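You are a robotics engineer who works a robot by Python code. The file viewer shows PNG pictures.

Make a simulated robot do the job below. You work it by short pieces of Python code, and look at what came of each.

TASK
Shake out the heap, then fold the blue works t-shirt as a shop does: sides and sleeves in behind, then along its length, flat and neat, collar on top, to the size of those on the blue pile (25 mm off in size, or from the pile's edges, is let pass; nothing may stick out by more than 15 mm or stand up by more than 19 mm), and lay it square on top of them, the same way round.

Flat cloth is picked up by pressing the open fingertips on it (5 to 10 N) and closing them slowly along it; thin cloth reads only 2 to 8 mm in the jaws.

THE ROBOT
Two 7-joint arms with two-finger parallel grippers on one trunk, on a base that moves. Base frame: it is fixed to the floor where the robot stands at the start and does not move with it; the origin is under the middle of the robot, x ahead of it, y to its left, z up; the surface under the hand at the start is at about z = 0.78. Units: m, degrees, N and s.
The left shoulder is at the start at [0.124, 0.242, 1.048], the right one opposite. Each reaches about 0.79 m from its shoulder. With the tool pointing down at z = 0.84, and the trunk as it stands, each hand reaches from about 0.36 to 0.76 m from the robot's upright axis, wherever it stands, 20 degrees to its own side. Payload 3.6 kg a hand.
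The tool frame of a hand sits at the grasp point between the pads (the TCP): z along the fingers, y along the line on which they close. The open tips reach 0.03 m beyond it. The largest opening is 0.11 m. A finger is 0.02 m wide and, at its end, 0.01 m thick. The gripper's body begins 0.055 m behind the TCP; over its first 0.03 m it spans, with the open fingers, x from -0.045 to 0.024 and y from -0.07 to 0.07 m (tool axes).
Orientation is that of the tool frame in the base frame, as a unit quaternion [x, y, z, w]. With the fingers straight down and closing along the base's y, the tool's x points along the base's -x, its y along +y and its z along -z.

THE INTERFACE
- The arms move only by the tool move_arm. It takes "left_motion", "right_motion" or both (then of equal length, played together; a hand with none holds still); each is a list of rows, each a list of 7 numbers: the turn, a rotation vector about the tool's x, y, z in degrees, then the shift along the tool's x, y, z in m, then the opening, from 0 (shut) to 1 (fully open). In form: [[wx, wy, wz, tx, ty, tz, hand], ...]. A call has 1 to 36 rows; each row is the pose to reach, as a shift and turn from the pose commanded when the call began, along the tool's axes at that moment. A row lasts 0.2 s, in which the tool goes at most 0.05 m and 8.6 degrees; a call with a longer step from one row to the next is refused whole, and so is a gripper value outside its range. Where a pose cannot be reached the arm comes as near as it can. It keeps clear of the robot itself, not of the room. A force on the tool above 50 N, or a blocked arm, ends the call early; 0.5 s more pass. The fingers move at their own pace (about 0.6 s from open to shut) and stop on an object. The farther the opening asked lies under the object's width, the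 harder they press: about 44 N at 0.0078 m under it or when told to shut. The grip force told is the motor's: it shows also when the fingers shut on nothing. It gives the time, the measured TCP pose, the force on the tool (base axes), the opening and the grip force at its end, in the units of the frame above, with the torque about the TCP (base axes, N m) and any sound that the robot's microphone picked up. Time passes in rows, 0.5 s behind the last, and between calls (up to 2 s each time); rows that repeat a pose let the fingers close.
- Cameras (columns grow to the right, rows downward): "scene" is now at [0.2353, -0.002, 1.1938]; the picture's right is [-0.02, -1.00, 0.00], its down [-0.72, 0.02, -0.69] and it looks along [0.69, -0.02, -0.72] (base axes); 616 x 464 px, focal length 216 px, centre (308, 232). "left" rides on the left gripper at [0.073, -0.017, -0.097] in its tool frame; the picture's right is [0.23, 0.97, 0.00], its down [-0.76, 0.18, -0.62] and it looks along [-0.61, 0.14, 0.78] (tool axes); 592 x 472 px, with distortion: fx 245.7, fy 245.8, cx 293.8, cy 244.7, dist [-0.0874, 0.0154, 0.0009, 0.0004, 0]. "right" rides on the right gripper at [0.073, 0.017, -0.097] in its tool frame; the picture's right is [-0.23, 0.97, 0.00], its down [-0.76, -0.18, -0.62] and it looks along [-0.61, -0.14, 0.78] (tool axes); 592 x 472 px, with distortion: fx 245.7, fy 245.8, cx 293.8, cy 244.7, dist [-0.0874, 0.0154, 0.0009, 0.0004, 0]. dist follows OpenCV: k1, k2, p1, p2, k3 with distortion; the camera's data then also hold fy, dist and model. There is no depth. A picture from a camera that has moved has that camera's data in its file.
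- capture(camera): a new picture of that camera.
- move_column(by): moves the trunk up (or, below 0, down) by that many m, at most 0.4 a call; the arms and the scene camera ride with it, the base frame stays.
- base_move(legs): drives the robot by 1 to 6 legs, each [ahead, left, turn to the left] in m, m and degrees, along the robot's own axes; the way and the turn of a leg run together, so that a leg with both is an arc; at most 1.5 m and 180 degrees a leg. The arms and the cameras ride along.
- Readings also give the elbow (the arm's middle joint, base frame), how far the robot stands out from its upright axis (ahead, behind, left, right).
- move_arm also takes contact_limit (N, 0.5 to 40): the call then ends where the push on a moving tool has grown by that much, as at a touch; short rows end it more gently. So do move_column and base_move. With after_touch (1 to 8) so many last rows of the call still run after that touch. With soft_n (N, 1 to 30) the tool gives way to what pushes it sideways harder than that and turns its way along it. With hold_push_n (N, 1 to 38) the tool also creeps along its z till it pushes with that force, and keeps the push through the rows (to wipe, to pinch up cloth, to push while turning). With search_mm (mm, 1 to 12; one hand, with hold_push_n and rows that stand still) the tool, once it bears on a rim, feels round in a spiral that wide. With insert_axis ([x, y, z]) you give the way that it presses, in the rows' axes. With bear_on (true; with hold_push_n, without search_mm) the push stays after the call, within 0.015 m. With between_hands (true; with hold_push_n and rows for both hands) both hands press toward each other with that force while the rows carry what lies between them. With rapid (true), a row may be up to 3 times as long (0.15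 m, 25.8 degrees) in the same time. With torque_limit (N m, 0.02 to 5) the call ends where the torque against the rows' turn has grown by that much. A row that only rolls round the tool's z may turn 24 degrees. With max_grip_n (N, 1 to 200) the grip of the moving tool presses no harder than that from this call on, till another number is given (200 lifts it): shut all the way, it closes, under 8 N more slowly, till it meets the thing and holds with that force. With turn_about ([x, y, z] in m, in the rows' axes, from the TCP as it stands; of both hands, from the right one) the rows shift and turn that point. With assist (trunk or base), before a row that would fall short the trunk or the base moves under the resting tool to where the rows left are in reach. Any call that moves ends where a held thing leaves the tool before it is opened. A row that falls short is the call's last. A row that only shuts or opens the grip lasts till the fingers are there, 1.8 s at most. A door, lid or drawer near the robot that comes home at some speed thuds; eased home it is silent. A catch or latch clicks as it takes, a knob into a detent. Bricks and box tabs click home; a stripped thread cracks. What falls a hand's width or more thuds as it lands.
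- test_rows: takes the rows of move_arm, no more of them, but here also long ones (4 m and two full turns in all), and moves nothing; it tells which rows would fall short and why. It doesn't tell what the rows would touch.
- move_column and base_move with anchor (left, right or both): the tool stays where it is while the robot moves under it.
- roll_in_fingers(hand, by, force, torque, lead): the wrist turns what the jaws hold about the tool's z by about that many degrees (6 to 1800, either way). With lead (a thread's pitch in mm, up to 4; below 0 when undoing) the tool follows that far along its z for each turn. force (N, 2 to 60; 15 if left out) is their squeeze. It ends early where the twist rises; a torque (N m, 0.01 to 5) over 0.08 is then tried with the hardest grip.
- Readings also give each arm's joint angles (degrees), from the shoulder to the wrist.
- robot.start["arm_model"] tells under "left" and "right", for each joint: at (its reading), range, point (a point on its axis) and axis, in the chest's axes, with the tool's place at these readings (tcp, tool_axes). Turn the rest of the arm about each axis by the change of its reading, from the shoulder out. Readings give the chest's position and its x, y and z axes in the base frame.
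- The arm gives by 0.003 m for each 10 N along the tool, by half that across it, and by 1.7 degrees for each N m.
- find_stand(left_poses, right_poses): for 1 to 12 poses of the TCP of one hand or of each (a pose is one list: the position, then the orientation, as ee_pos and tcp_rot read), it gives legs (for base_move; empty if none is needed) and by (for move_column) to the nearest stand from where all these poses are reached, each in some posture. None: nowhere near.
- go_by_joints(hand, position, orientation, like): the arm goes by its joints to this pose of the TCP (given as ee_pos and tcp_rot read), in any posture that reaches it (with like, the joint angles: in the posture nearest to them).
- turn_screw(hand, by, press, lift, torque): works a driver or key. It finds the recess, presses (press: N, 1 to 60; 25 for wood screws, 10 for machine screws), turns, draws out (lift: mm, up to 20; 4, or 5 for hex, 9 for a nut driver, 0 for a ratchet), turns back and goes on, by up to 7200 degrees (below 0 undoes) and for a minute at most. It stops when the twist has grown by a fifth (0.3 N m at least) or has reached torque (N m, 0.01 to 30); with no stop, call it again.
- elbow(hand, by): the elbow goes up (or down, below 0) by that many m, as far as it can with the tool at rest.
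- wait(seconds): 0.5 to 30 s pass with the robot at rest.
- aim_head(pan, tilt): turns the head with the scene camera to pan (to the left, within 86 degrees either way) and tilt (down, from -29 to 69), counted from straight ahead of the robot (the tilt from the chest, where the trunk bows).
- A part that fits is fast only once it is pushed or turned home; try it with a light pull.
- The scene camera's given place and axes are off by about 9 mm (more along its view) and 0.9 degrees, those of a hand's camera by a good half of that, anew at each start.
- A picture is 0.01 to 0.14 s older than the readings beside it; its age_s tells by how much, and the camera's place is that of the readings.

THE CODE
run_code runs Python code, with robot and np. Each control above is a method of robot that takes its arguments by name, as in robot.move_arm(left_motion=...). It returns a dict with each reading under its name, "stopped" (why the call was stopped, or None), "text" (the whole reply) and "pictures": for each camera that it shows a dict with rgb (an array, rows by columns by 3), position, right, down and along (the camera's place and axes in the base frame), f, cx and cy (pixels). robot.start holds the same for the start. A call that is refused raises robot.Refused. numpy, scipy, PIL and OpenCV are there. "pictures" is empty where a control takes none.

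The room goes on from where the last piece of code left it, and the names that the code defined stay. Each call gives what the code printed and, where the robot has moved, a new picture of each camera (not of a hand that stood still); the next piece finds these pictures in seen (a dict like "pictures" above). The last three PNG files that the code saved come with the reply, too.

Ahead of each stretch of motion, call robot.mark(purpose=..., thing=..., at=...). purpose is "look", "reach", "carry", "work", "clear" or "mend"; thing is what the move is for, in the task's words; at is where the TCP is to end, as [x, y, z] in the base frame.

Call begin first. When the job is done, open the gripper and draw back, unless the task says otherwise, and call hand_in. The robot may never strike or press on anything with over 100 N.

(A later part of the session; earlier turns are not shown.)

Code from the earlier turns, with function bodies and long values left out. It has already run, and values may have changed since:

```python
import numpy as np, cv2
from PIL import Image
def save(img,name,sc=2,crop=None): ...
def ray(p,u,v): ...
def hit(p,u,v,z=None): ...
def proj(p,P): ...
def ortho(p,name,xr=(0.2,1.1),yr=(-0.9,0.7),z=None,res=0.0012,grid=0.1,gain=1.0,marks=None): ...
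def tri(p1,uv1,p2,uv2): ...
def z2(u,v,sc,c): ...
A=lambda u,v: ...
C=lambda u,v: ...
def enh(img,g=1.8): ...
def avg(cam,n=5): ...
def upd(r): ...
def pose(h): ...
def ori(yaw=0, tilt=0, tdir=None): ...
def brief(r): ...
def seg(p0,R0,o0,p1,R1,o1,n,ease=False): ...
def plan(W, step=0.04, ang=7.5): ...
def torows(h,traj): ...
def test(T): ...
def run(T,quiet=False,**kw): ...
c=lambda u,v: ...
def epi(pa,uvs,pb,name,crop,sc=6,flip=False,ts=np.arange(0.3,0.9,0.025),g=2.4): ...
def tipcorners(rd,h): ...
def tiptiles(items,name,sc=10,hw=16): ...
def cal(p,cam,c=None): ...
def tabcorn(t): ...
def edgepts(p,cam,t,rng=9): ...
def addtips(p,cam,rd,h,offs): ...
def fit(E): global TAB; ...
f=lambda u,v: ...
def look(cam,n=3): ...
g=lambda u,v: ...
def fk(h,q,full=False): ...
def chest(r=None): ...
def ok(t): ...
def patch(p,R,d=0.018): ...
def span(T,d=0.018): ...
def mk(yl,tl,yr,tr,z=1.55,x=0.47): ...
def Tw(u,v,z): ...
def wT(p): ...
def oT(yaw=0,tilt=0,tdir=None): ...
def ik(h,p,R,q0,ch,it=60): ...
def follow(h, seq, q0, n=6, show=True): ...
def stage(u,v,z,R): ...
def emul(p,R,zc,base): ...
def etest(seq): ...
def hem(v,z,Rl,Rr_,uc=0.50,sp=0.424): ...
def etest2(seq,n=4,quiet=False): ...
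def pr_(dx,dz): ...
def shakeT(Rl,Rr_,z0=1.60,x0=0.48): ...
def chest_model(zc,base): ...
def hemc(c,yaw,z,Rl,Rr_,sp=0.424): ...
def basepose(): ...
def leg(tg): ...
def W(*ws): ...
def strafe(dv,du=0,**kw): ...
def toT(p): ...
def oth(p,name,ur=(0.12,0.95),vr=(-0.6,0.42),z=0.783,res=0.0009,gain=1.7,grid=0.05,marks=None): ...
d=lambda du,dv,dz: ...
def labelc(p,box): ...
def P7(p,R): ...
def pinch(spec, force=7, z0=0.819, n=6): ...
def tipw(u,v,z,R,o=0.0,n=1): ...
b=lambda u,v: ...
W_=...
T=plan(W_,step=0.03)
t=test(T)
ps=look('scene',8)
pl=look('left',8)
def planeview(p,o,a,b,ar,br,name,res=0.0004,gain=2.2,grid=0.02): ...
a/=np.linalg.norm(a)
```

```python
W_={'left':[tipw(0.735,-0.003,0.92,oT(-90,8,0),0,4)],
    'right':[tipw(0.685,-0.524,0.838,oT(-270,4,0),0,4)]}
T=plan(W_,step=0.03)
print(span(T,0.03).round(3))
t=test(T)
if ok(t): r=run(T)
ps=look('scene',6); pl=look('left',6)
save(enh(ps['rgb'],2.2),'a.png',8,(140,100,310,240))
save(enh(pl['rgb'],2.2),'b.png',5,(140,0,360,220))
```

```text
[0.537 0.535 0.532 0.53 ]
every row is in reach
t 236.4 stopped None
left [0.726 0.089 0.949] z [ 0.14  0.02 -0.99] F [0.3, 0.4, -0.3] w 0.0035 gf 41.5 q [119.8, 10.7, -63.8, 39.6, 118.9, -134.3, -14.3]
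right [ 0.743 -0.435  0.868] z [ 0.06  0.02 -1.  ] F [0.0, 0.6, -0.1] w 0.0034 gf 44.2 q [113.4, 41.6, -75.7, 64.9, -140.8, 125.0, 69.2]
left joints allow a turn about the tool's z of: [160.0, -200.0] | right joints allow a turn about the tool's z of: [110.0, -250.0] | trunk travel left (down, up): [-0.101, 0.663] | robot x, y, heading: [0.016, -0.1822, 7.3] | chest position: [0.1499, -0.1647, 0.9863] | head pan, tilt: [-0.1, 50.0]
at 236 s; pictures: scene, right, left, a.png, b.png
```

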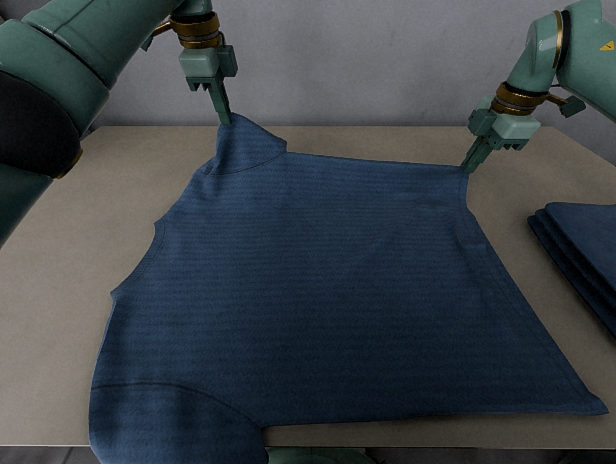

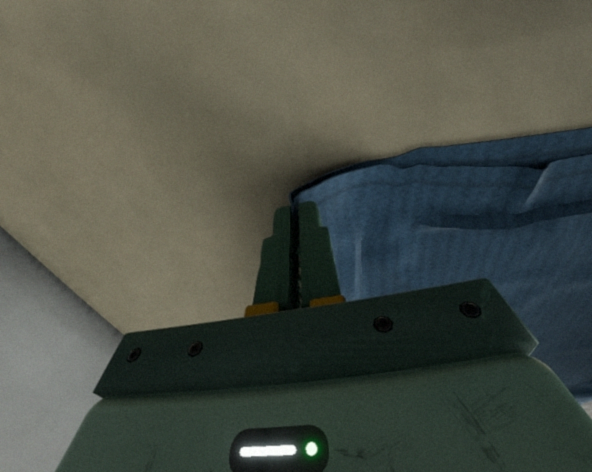

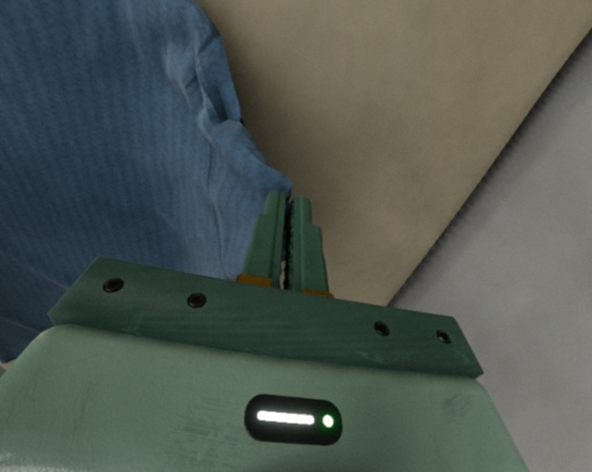

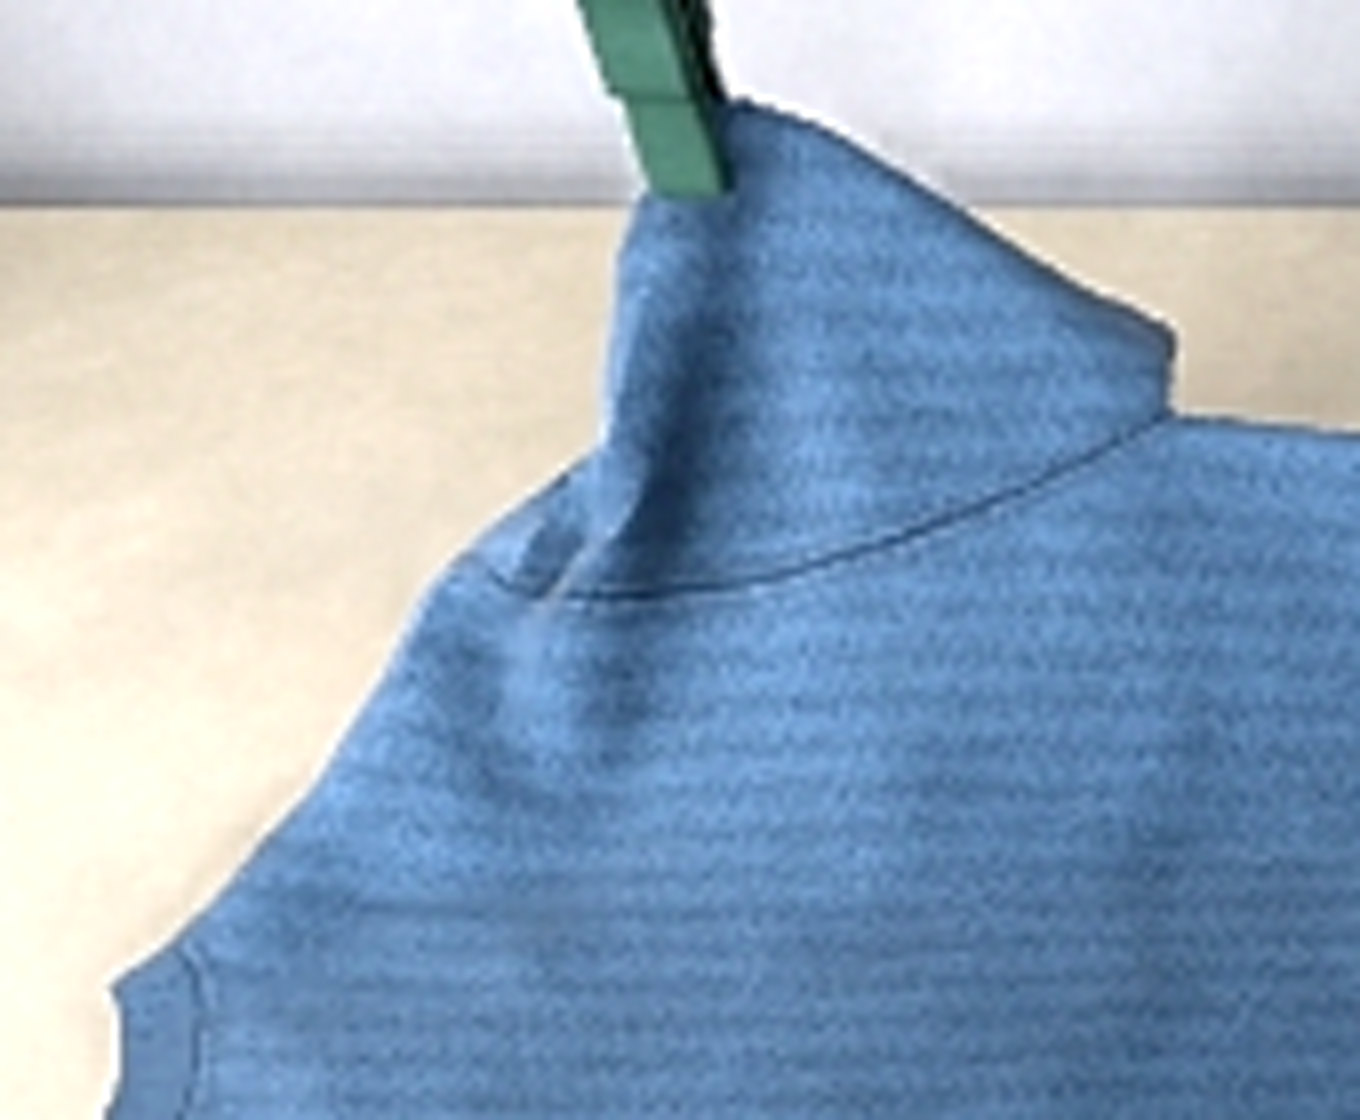

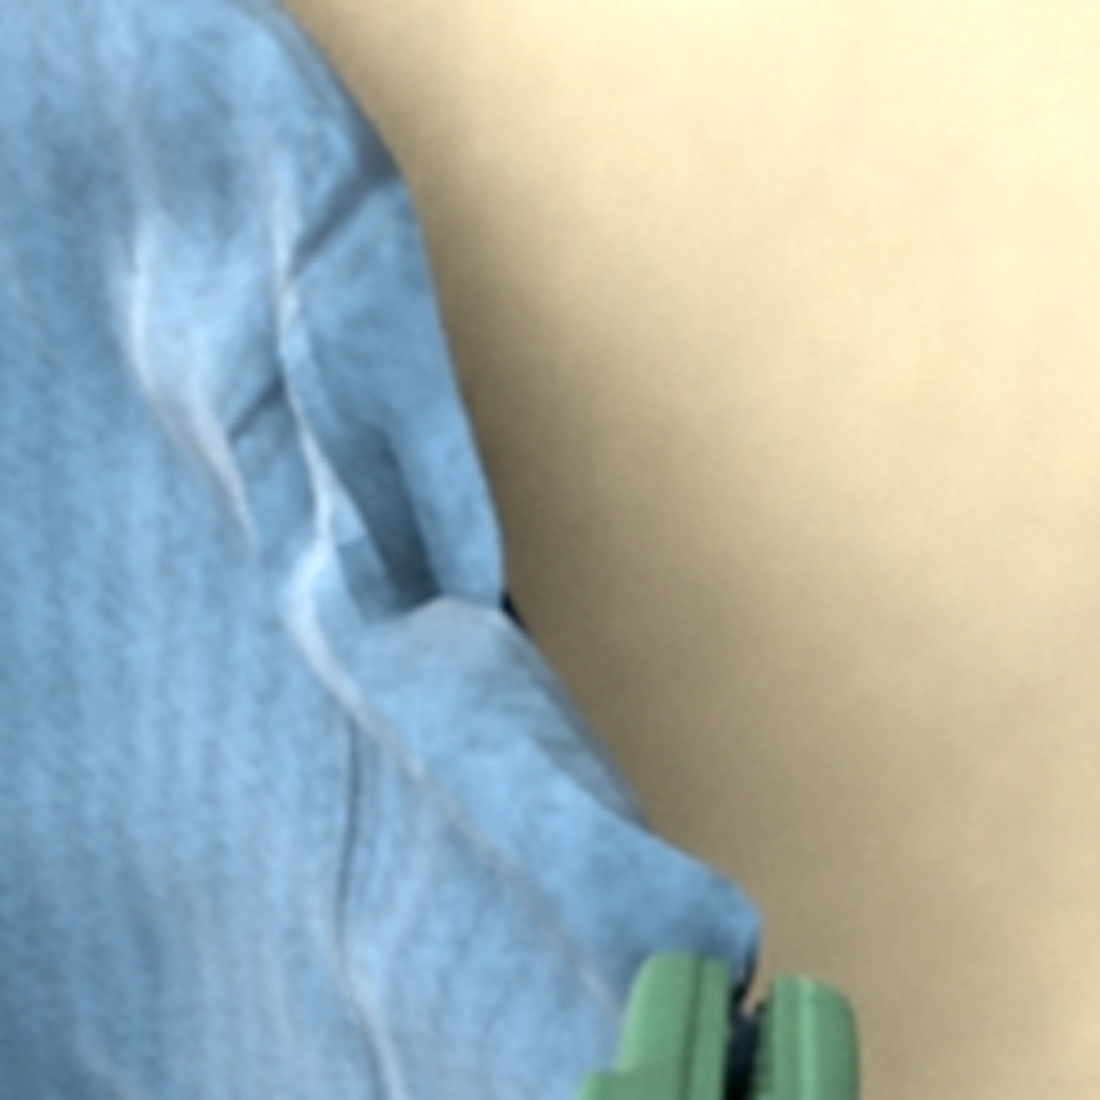

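```python
robot.mark(purpose='work',thing='far side and sleeve of the t-shirt',at=list(Tw(0.445,0.0,0.835)))
L=[];Rr=[]
for a,rl,tl,tr in [(72,0.166,10,10),(95,0.162,16,18),(118,0.162,24,26),(140,0.162,33,34),(155,0.162,40,38),(166,0.162,45,40)]:
    c,s=np.cos(np.radians(a)),np.sin(np.radians(a))
    L.append(tipw(0.623+rl*c,0.0,0.785+rl*s,oT(-90,tl,0),0,2))
    Rr.append(tipw(0.635+0.074*c,-0.524,0.787+0.068*s,oT(-270,tr,0),0,2))
T=plan({'left':L,'right':Rr},step=0.035)
print(span(T,0.03).round(3))
t=test(T)
if ok(t): r=run(T)
ps=look('scene',6); pl=look('left',6)
save(enh(ps['rgb'],2.2),'a.png',6,(110,160,340,320))
save(enh(pl['rgb'],2.2),'b.png',3,(140,0,500,320))
```

```text
[0.531 0.532 0.532 0.532 0.532 0.533 0.533 0.533 0.533 0.533 0.533 0.533]
left hand would fall short: row 9, 10, 11, 12 (row 9: joint 4 at its end (1 is at the shoulder); short by 0.01 m and 1.0 degrees; the last pose is in reach with the trunk moved by 0.15 m; with assist the robot looks for a place from which the rows are in reach)
at 236 s; pictures: scene, a.png, b.png
```

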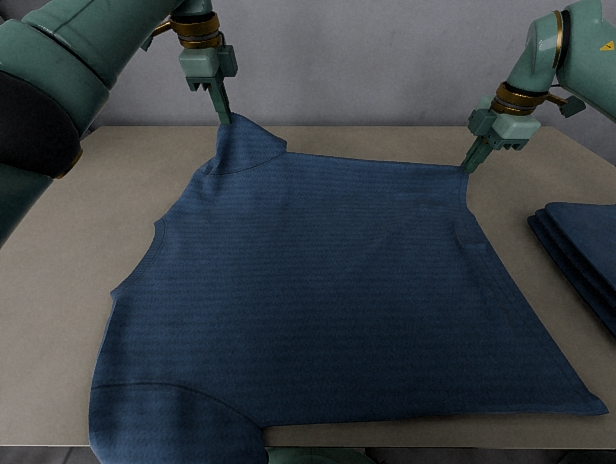

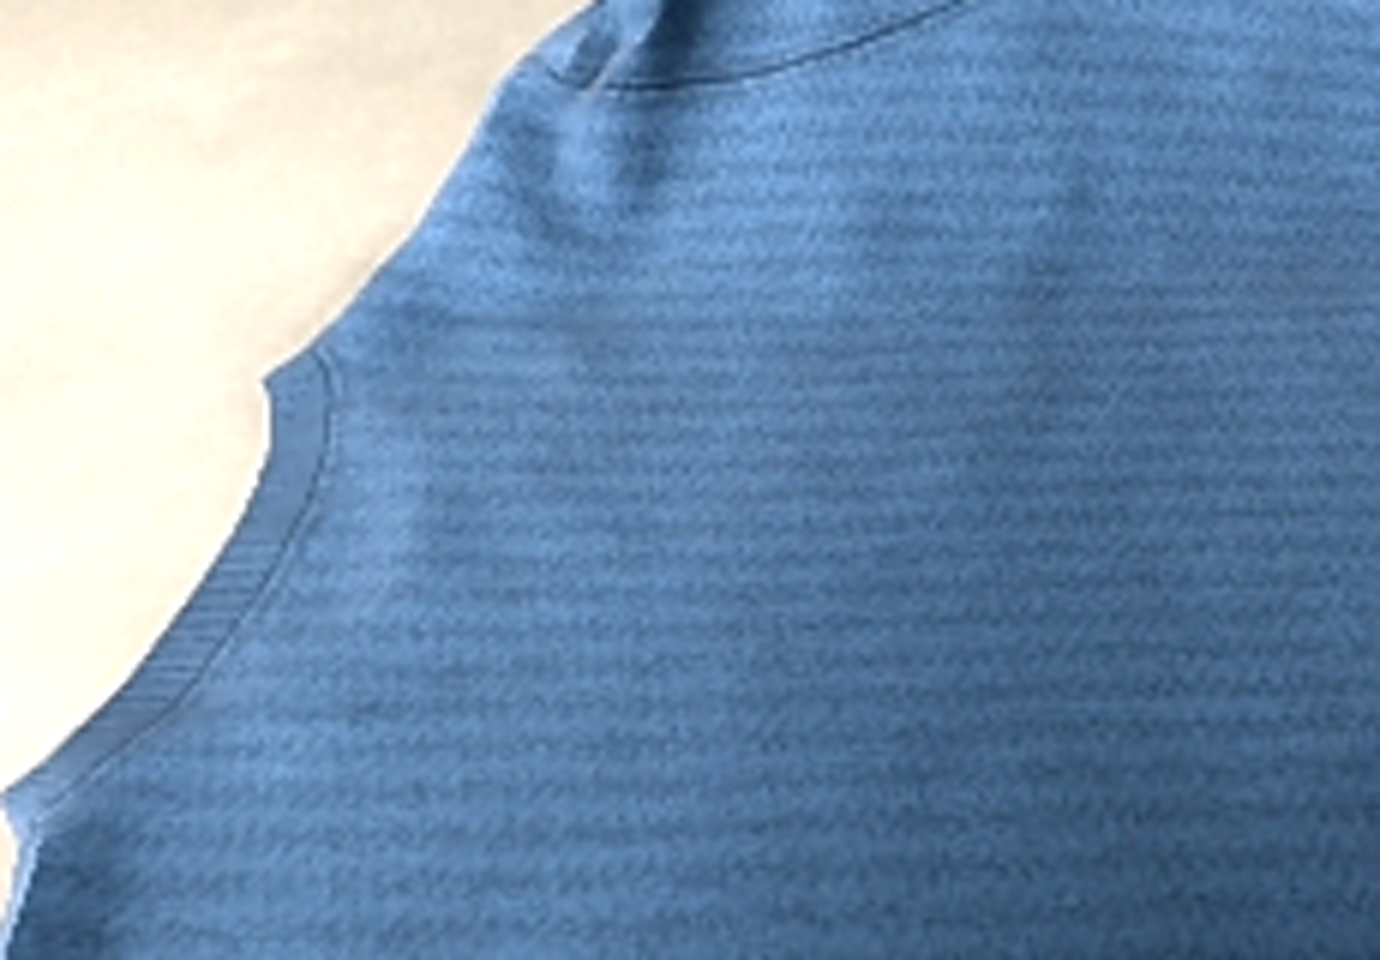

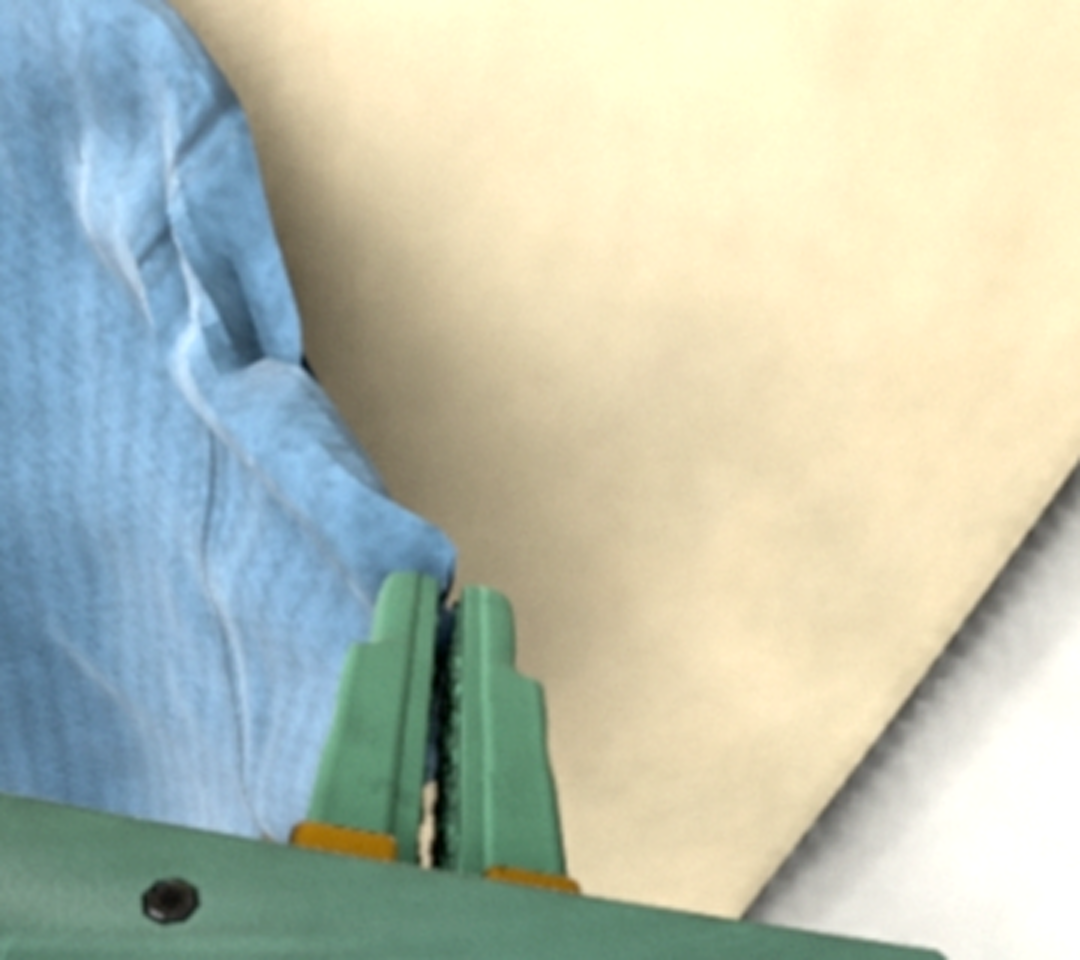

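```python
for fin in (28,24,20,15):
    L=[];Rr=[]
    for a,rl,tl,tr in [(72,0.166,0.35,10),(95,0.162,0.55,18),(118,0.162,0.75,26),(140,0.162,0.9,34),(155,0.162,1,38),(166,0.162,1,40)]:
        c,s=np.cos(np.radians(a)),np.sin(np.radians(a))
        L.append(tipw(0.623+rl*c,0.0,0.785+rl*s,oT(-90,tl*fin,0),0,2))
        Rr.append(tipw(0.635+0.074*c,-0.524,0.787+0.068*s,oT(-270,tr,0),0,2))
    T=plan({'left':L,'right':Rr},step=0.035)
    t=test(T)
    if ok(t): break
print(fin)
if ok(t): r=run(T)
ps=look('scene',6); pl=look('left',6)
save(enh(ps['rgb'],2.2),'a.png',6,(110,160,340,320))
save(enh(pl['rgb'],2.2),'b.png',3,(140,0,500,320))
```

```text
left hand would fall short: row 11, 12 (row 11: joint 4 at its end (1 is at the shoulder); short by 0.009 m and 0.0 degrees; the last pose is in reach with the trunk moved by 0.05 m; with assist the robot looks for a place from which the rows are in reach)
every row is in reach
24
t 240.2 stopped None
left [0.45  0.057 0.852] z [ 0.4   0.05 -0.91] F [0.4, 0.0, -0.2] w 0.0035 gf 41.0 q [108.5, 50.8, -74.1, 143.8, 118.4, -124.4, 42.4]
right [ 0.606 -0.452  0.826] z [ 0.64  0.08 -0.77] F [-0.1, 0.1, -0.1] w 0.0034 gf 43.9 q [79.7, 81.0, -57.1, 133.2, -149.0, 82.4, 122.2]
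left joints allow a turn about the tool's z of: [240.0, -140.0] | right joints allow a turn about the tool's z of: [50.0, -300.0] | trunk travel left (down, up): [-0.101, 0.663] | robot x, y, heading: [0.016, -0.1822, 7.3] | chest position: [0.1493, -0.1647, 0.9875] | head pan, tilt: [-0.1, 50.0]
at 240 s; pictures: scene, right, left, a.png, b.png
```

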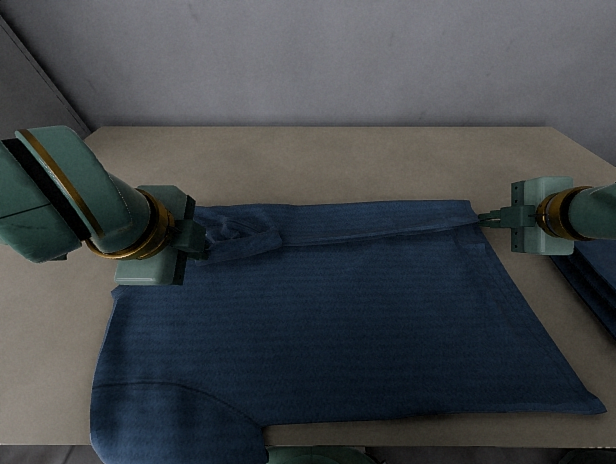

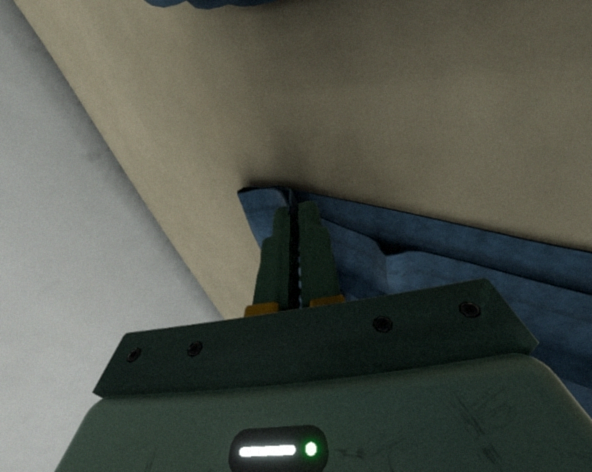

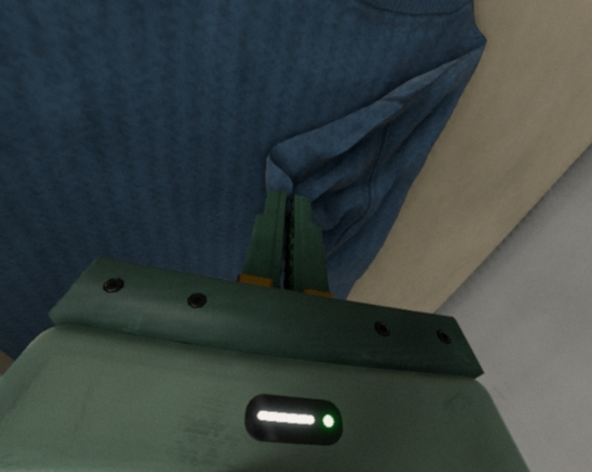

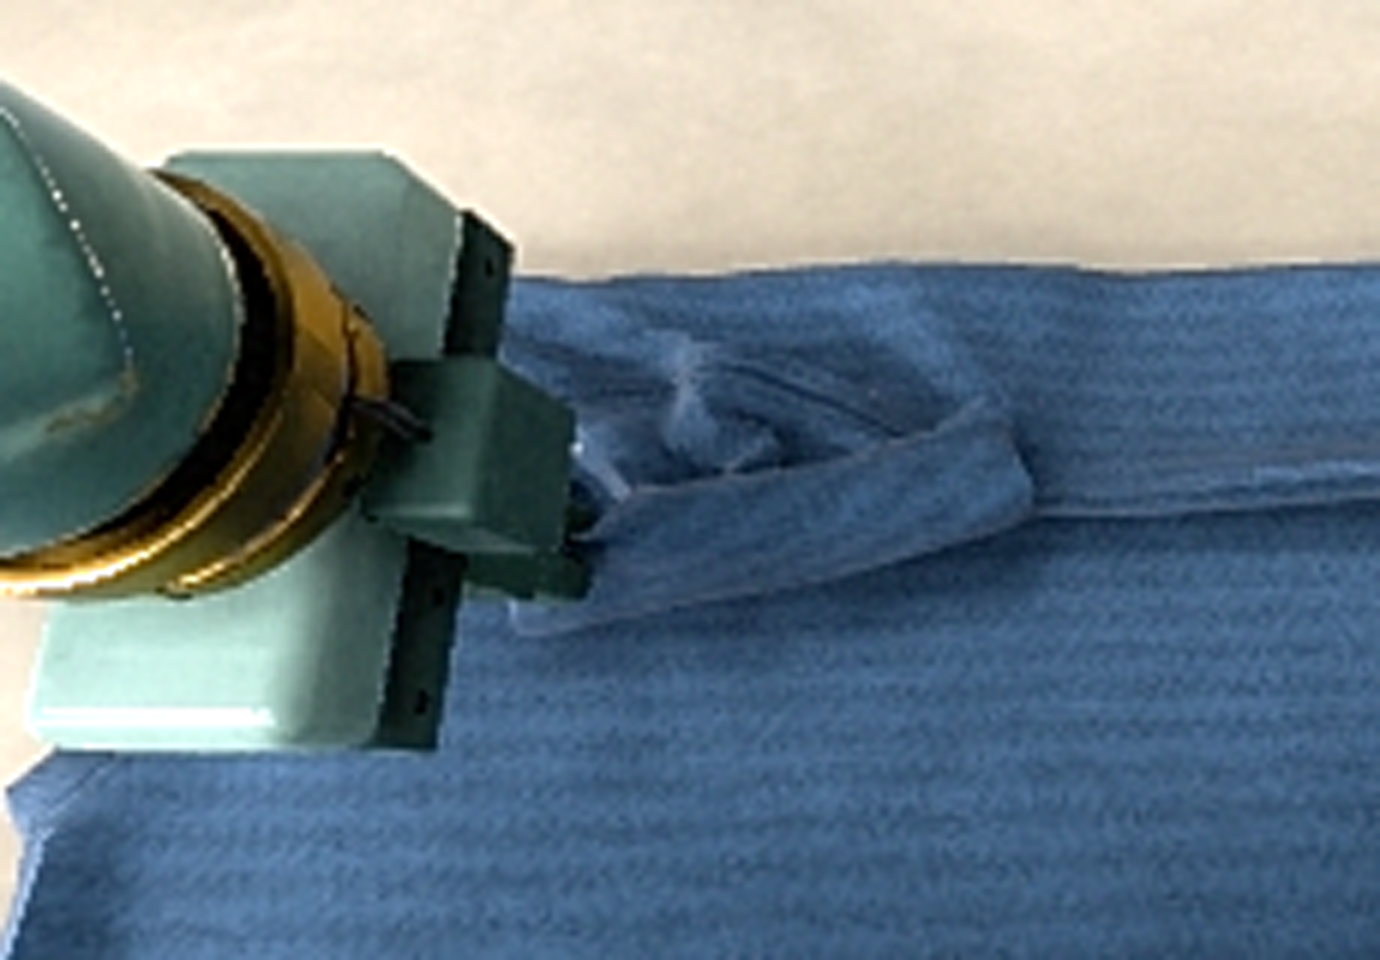

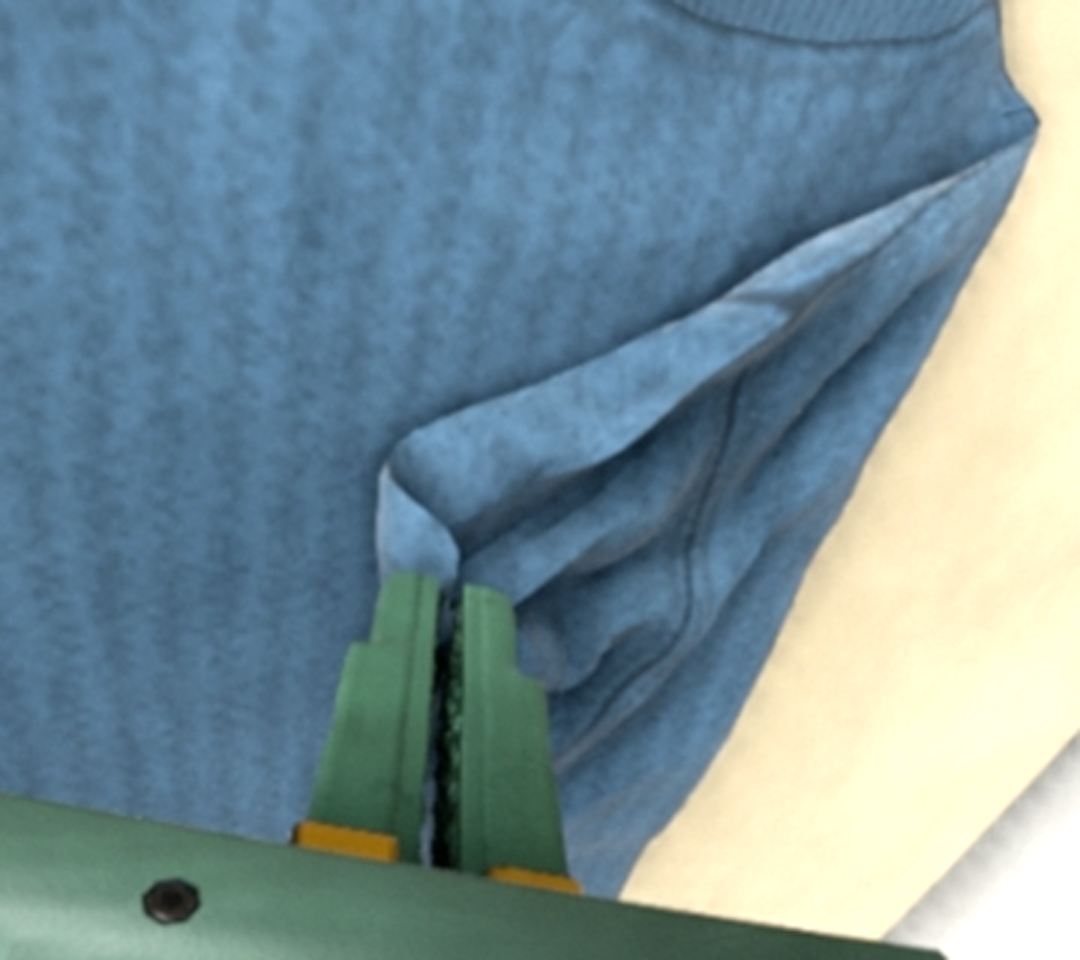

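```python
oth(pl,'a.png',ur=(0.38,0.70),vr=(-0.2,0.2),z=0.792,res=0.0004,gain=2.2,grid=0.02)
oth(ps,'b.png',ur=(0.2,0.72),vr=(-0.6,0.2),z=0.792,res=0.0006,gain=2.2,grid=0.05)
```

```text
at 240 s; pictures: a.png, b.png
```

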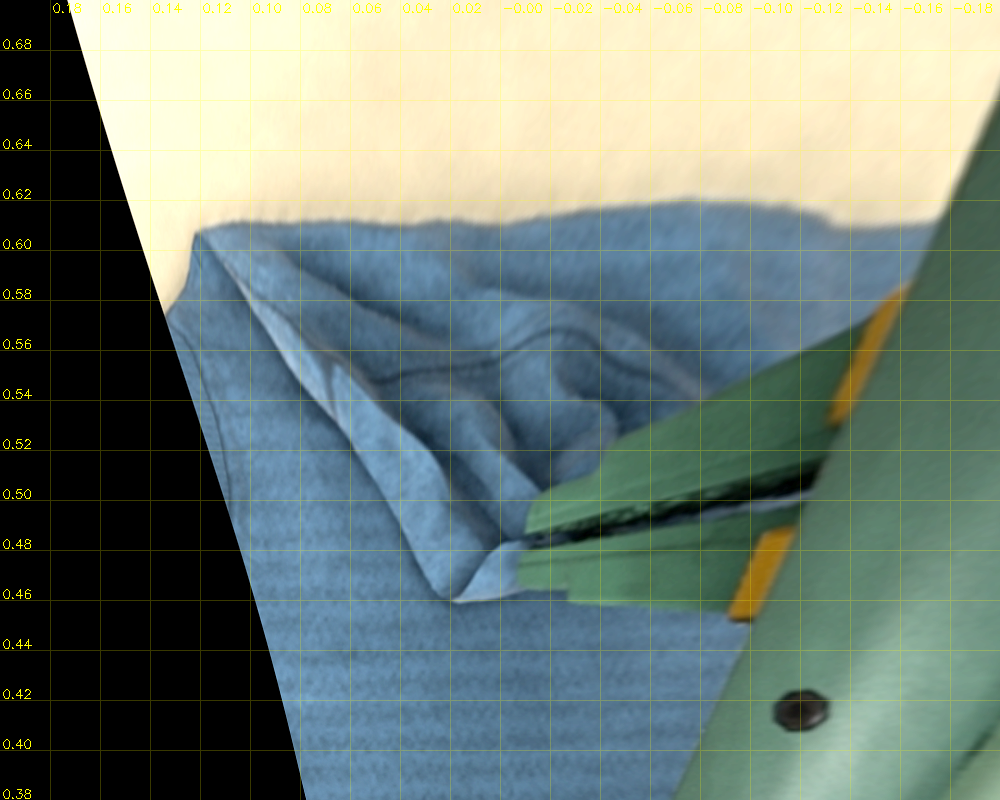

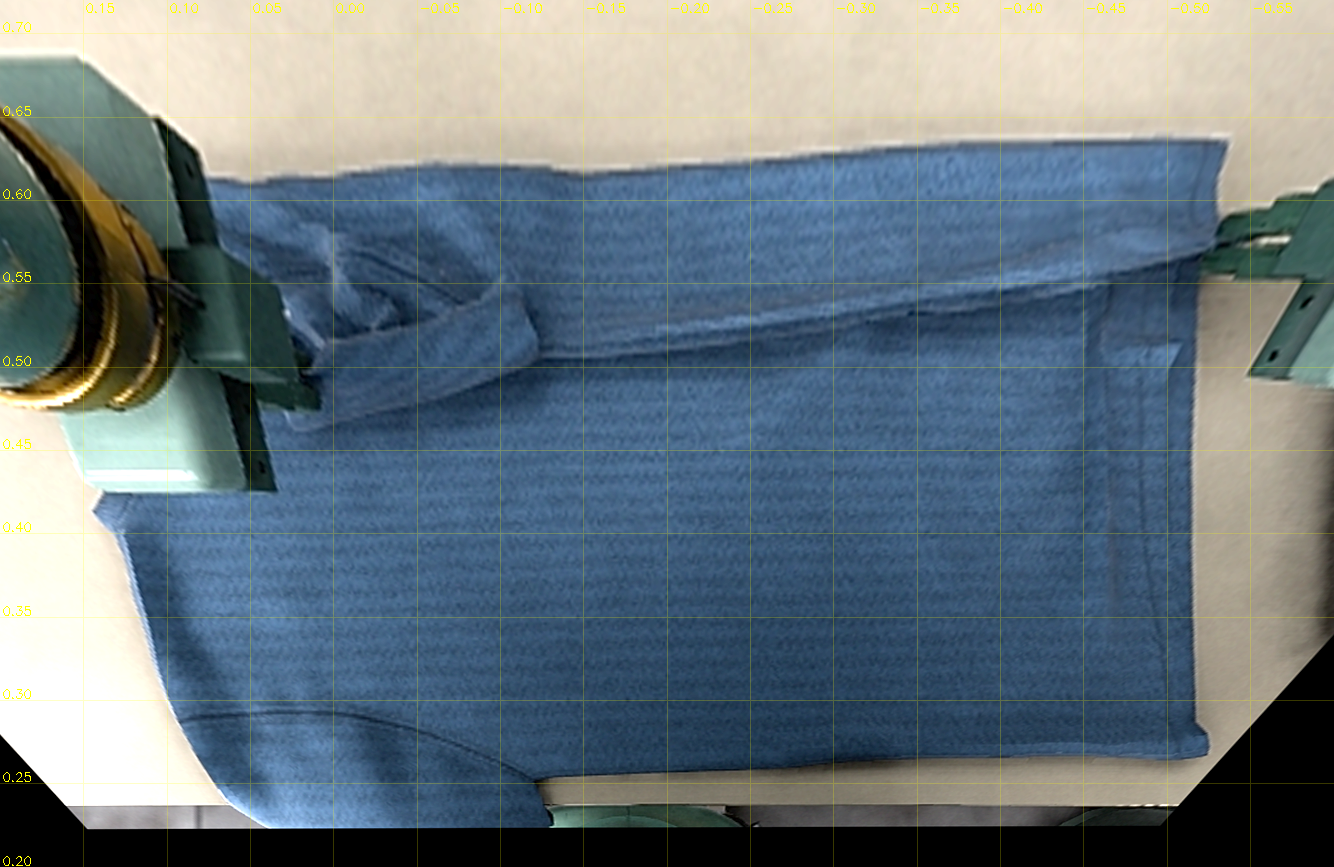

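```python
print(basepose())
def tw(u,v,z,R): w=tipw(u,v,z,R); return (w[0],w[1])
for b in [(-0.16,-0.22,0),(-0.19,-0.22,0)]:
    print(b)
    etest2([(0.987,b,{'left':pose('left'),'right':pose('right')}),
        (0.987,b,{'left':tw(0.445,0,0.80,oT(-90,50,0)),'right':tw(0.555,-0.524,0.80,oT(-270,45,0))}),
        (0.987,b,{'left':tw(0.58,0,0.80,oT(-90,15,0)),'right':tw(0.51,-0.45,0.80,oT(-270,0,0))}),
        (0.987,b,{'left':tw(0.24,0.03,0.785,oT(-90,0,0)),'right':tw(0.27,-0.51,0.785,oT(-270,0,0))}),
        (0.987,b,{'left':tw(0.20,0.03,0.75,oT(-90,0,0)),'right':tw(0.27,-0.51,0.785,oT(-270,0,0))}),
        (0.987,b,{'left':tw(0.52,0.0,0.80,oT(-90,0,0)),'right':tw(0.44,-0.51,0.785,oT(-270,20,180))})],n=4)
```

```text
[-0.00684262 -0.18277313  0.13738628]
(-0.16, -0.22, 0)
    left hand would fall short: row 18, 19, 20 (row 18: joint 4 at its end; short by 0.008 m and 0.0 degrees; another posture of the arm reaches the last pose)
(-0.19, -0.22, 0)
    every row is in reach
at 240 s; pictures: scene
```

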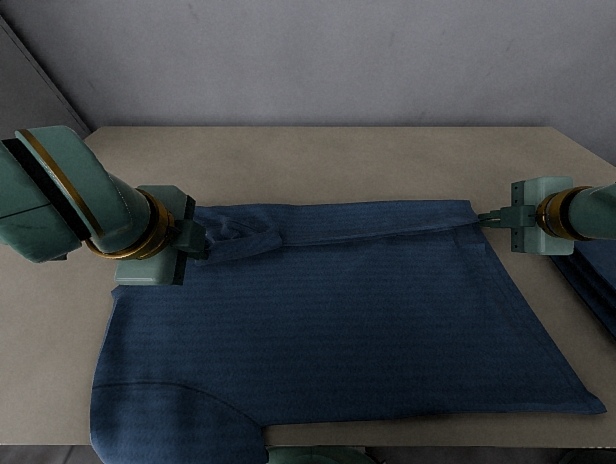

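```python
r=upd(robot.base_move(legs=[leg([-0.185,-0.22,0])],anchor='both'));brief(r)
print(basepose(),wT(pose('left')[0]),wT(pose('right')[0]))
if not r['stopped']:
    T=plan({'left':[tipw(0.449,0.003,0.803,oT(-90,52,0),0,4)],'right':[tipw(0.556,-0.524,0.801,oT(-270,46,0),0,4)]})
    print(span(T,0.03).round(3))
    t=test(T)
    if ok(t): r=run(T)
ps=look('scene',6); pl=look('left',6)
save(enh(ps['rgb'],2.2),'a.png',3,(100,120,540,400))
save(enh(pl['rgb'],2.2),'b.png',3,(140,0,500,320))
```

```text
t 244.7 stopped None
left [0.449 0.058 0.852] z [ 0.4   0.05 -0.91] F [0.2, 0.0, -0.3] w 0.0035 gf 41.1 q [98.4, 43.5, -63.1, 105.1, 103.7, -117.3, 3.1]
right [ 0.604 -0.452  0.827] z [ 0.64  0.08 -0.77] F [-0.1, 0.4, -0.6] w 0.0034 gf 43.6 q [92.0, 48.8, -61.7, 92.5, -153.1, 85.4, 105.7]
trunk travel left (down, up): [-0.101, 0.663] | robot x, y, heading: [-0.1591, -0.2404, 7.5] | chest position: [-0.0231, -0.2245, 0.9869] | head pan, tilt: [-0.1, 50.0]
[-0.1878329  -0.21868647  0.33738628] [0.45260375 0.00137747 0.8522    ] [ 0.54346205 -0.52354765  0.8269    ]
[0.535 0.536 0.537 0.538]
every row is in reach
t 245.9 stopped None
left [0.421 0.056 0.822] z [ 0.78  0.1  -0.61] F [0.6, 0.1, -0.1] w 0.0034 gf 40.1 q [80.1, 53.2, -61.4, 129.0, 58.6, -98.9, 7.5]
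right [ 0.596 -0.453  0.822] z [ 0.71  0.09 -0.7 ] F [-0.1, 0.4, -0.7] w 0.0034 gf 43.5 q [87.1, 51.9, -59.9, 98.8, -157.5, 79.8, 111.9]
left joints allow a turn about the tool's z of: [190.0, -240.0] | right joints allow a turn about the tool's z of: [70.0, -330.0] | trunk travel left (down, up): [-0.101, 0.663] | robot x, y, heading: [-0.159, -0.2404, 7.5] | chest position: [-0.023, -0.2244, 0.9869] | head pan, tilt: [-0.1, 50.0]
at 246 s; pictures: scene, right, left, a.png, b.png
```

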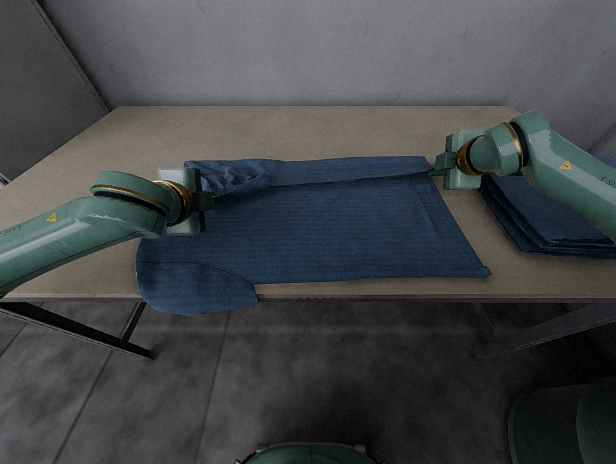

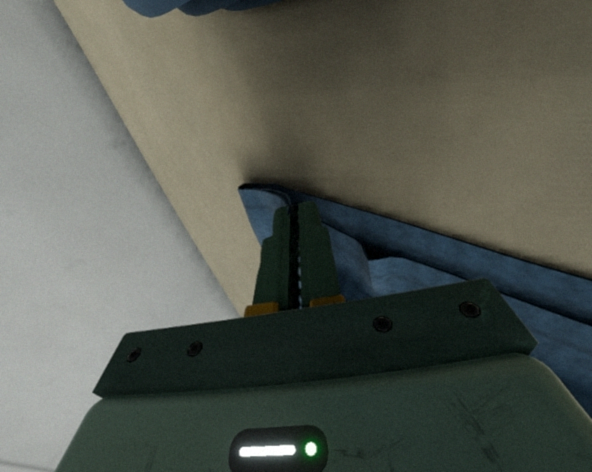

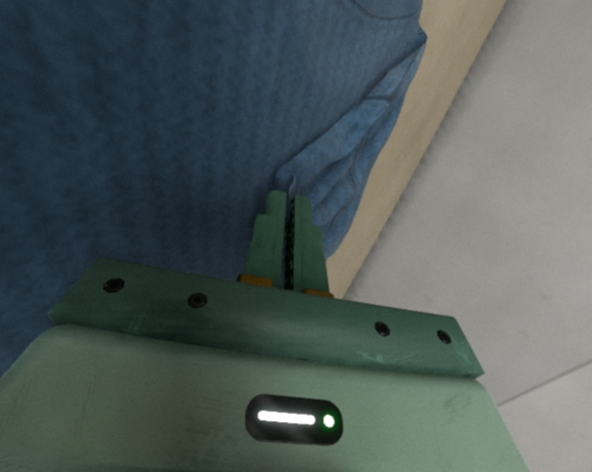

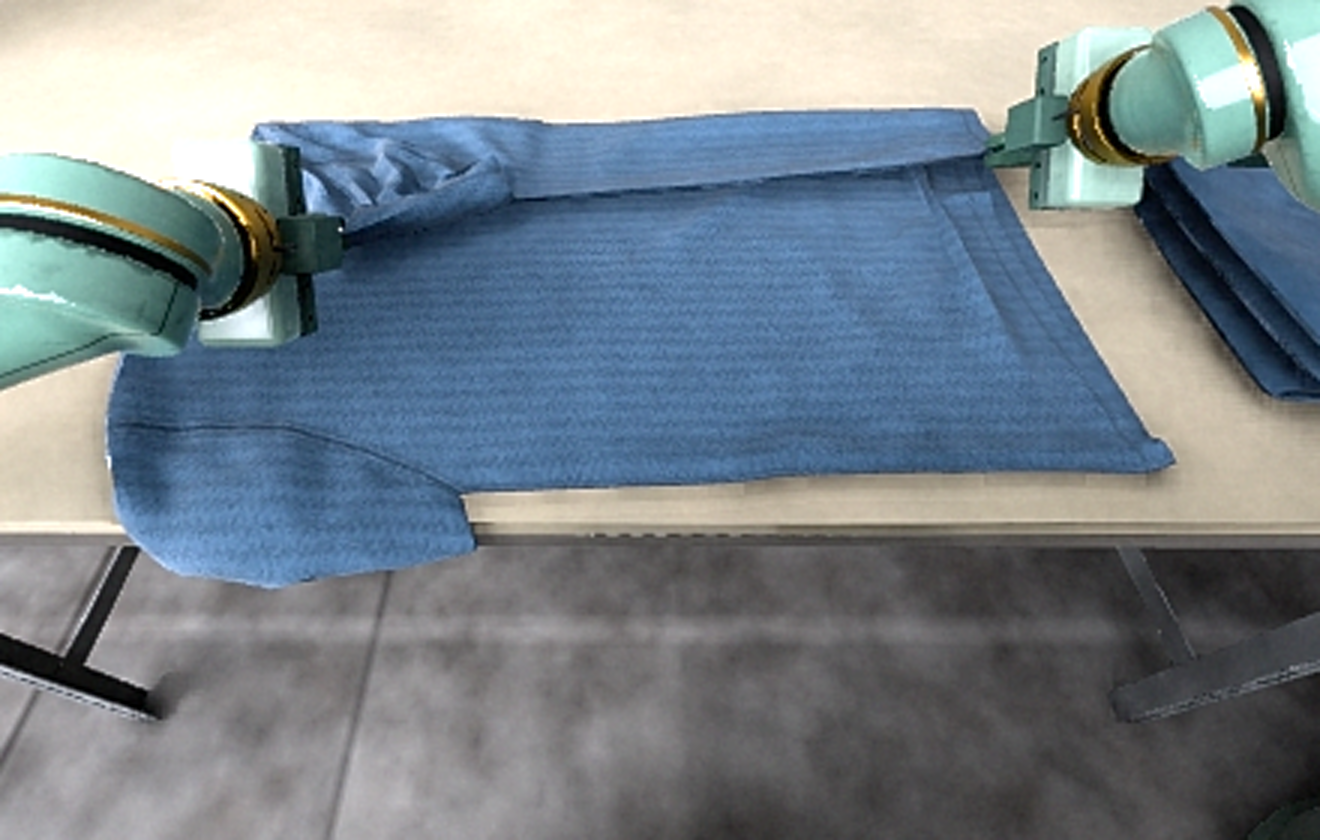

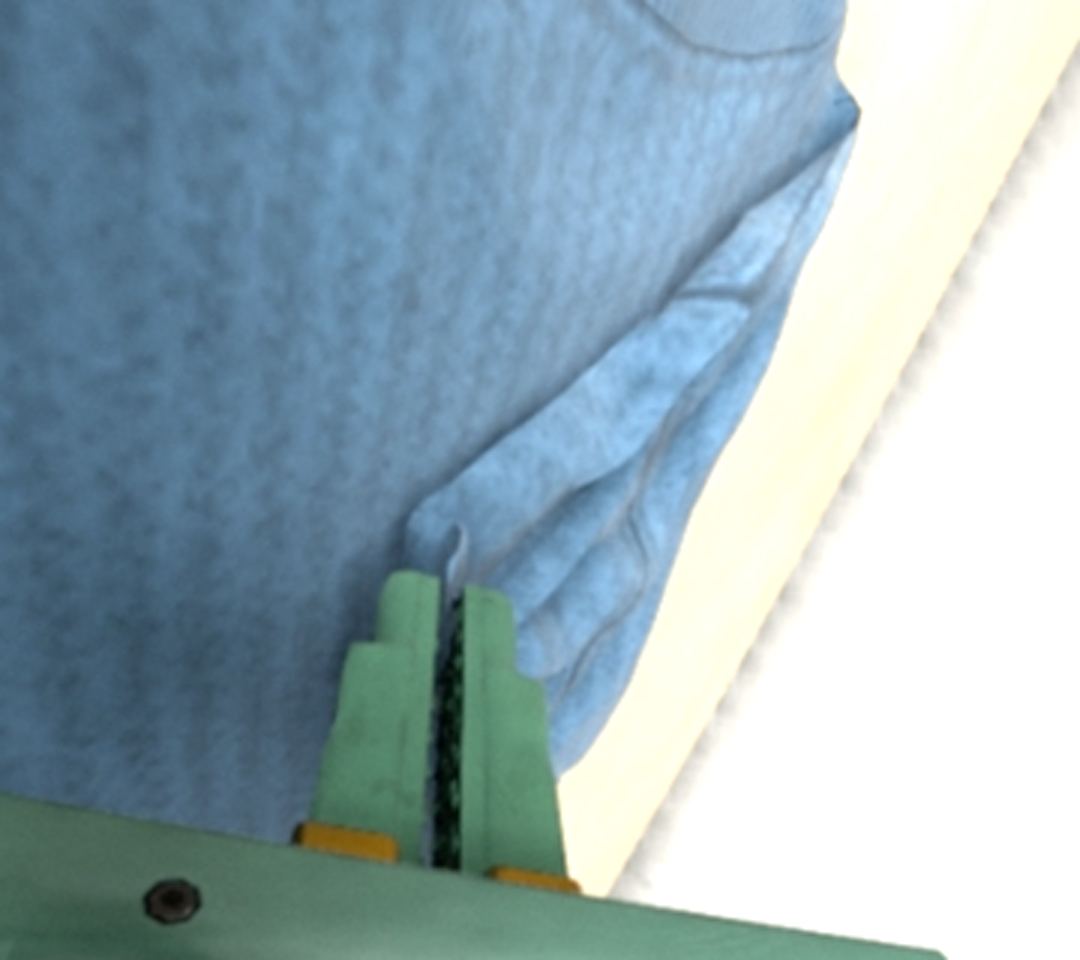

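```python
robot.mark(purpose='clear',thing='far side and sleeve of the t-shirt',at=list(Tw(0.38,0.0,0.90)))
o=0.14
RL=oT(-90,52,0);RR=oT(-270,46,0)
T=plan({'left':[tipw(0.449,0.003,0.804,RL,o,1),tipw(0.449,0.003,0.804,RL,o,1),tipw(0.405,0.003,0.803,oT(-90,45,0),o,4),tipw(0.385,0.0,0.88,oT(-90,20,0),0.3,3)],
        'right':[tipw(0.556,-0.524,0.802,RR,o,1),tipw(0.556,-0.524,0.802,RR,o,1),tipw(0.515,-0.528,0.805,RR,o,4),tipw(0.49,-0.52,0.88,oT(-270,20,0),0.3,3)]})
t=test(T)
if ok(t): r=run(T)
ps=look('scene',6); pl=look('left',6); pr=look('right',6)
save(enh(ps['rgb'],2.0),'a.png',4,(120,120,470,330))
oth(pl,'b.png',ur=(0.38,0.70),vr=(-0.2,0.2),z=0.792,res=0.0004,gain=2.0,grid=0.02)
oth(pr,'c.png',ur=(0.38,0.70),vr=(-0.62,-0.25),z=0.79,res=0.0004,gain=2.0,grid=0.02)
```

```text
every row is in reach
t 248.7 stopped None
left [0.372 0.046 0.908] z [ 0.33  0.05 -0.94] F [0.2, 0.2, -0.2] w 0.0335 gf 0.0 q [110.0, 49.0, -66.1, 117.7, 126.6, -129.2, 20.8]
right [ 0.54  -0.456  0.907] z [ 0.34  0.05 -0.94] F [-0.1, 0.2, -0.3] w 0.0333 gf 0.0 q [110.2, 49.0, -67.3, 91.3, -143.7, 117.6, 89.2]
left joints allow a turn about the tool's z of: [210.0, -170.0] | right joints allow a turn about the tool's z of: [90.0, -270.0] | trunk travel left (down, up): [-0.101, 0.663] | robot x, y, heading: [-0.1591, -0.2404, 7.5] | chest position: [-0.0231, -0.2243, 0.9868] | head pan, tilt: [-0.1, 50.0]
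at 249 s; pictures: scene, right, left, a.png, b.png, c.png
```

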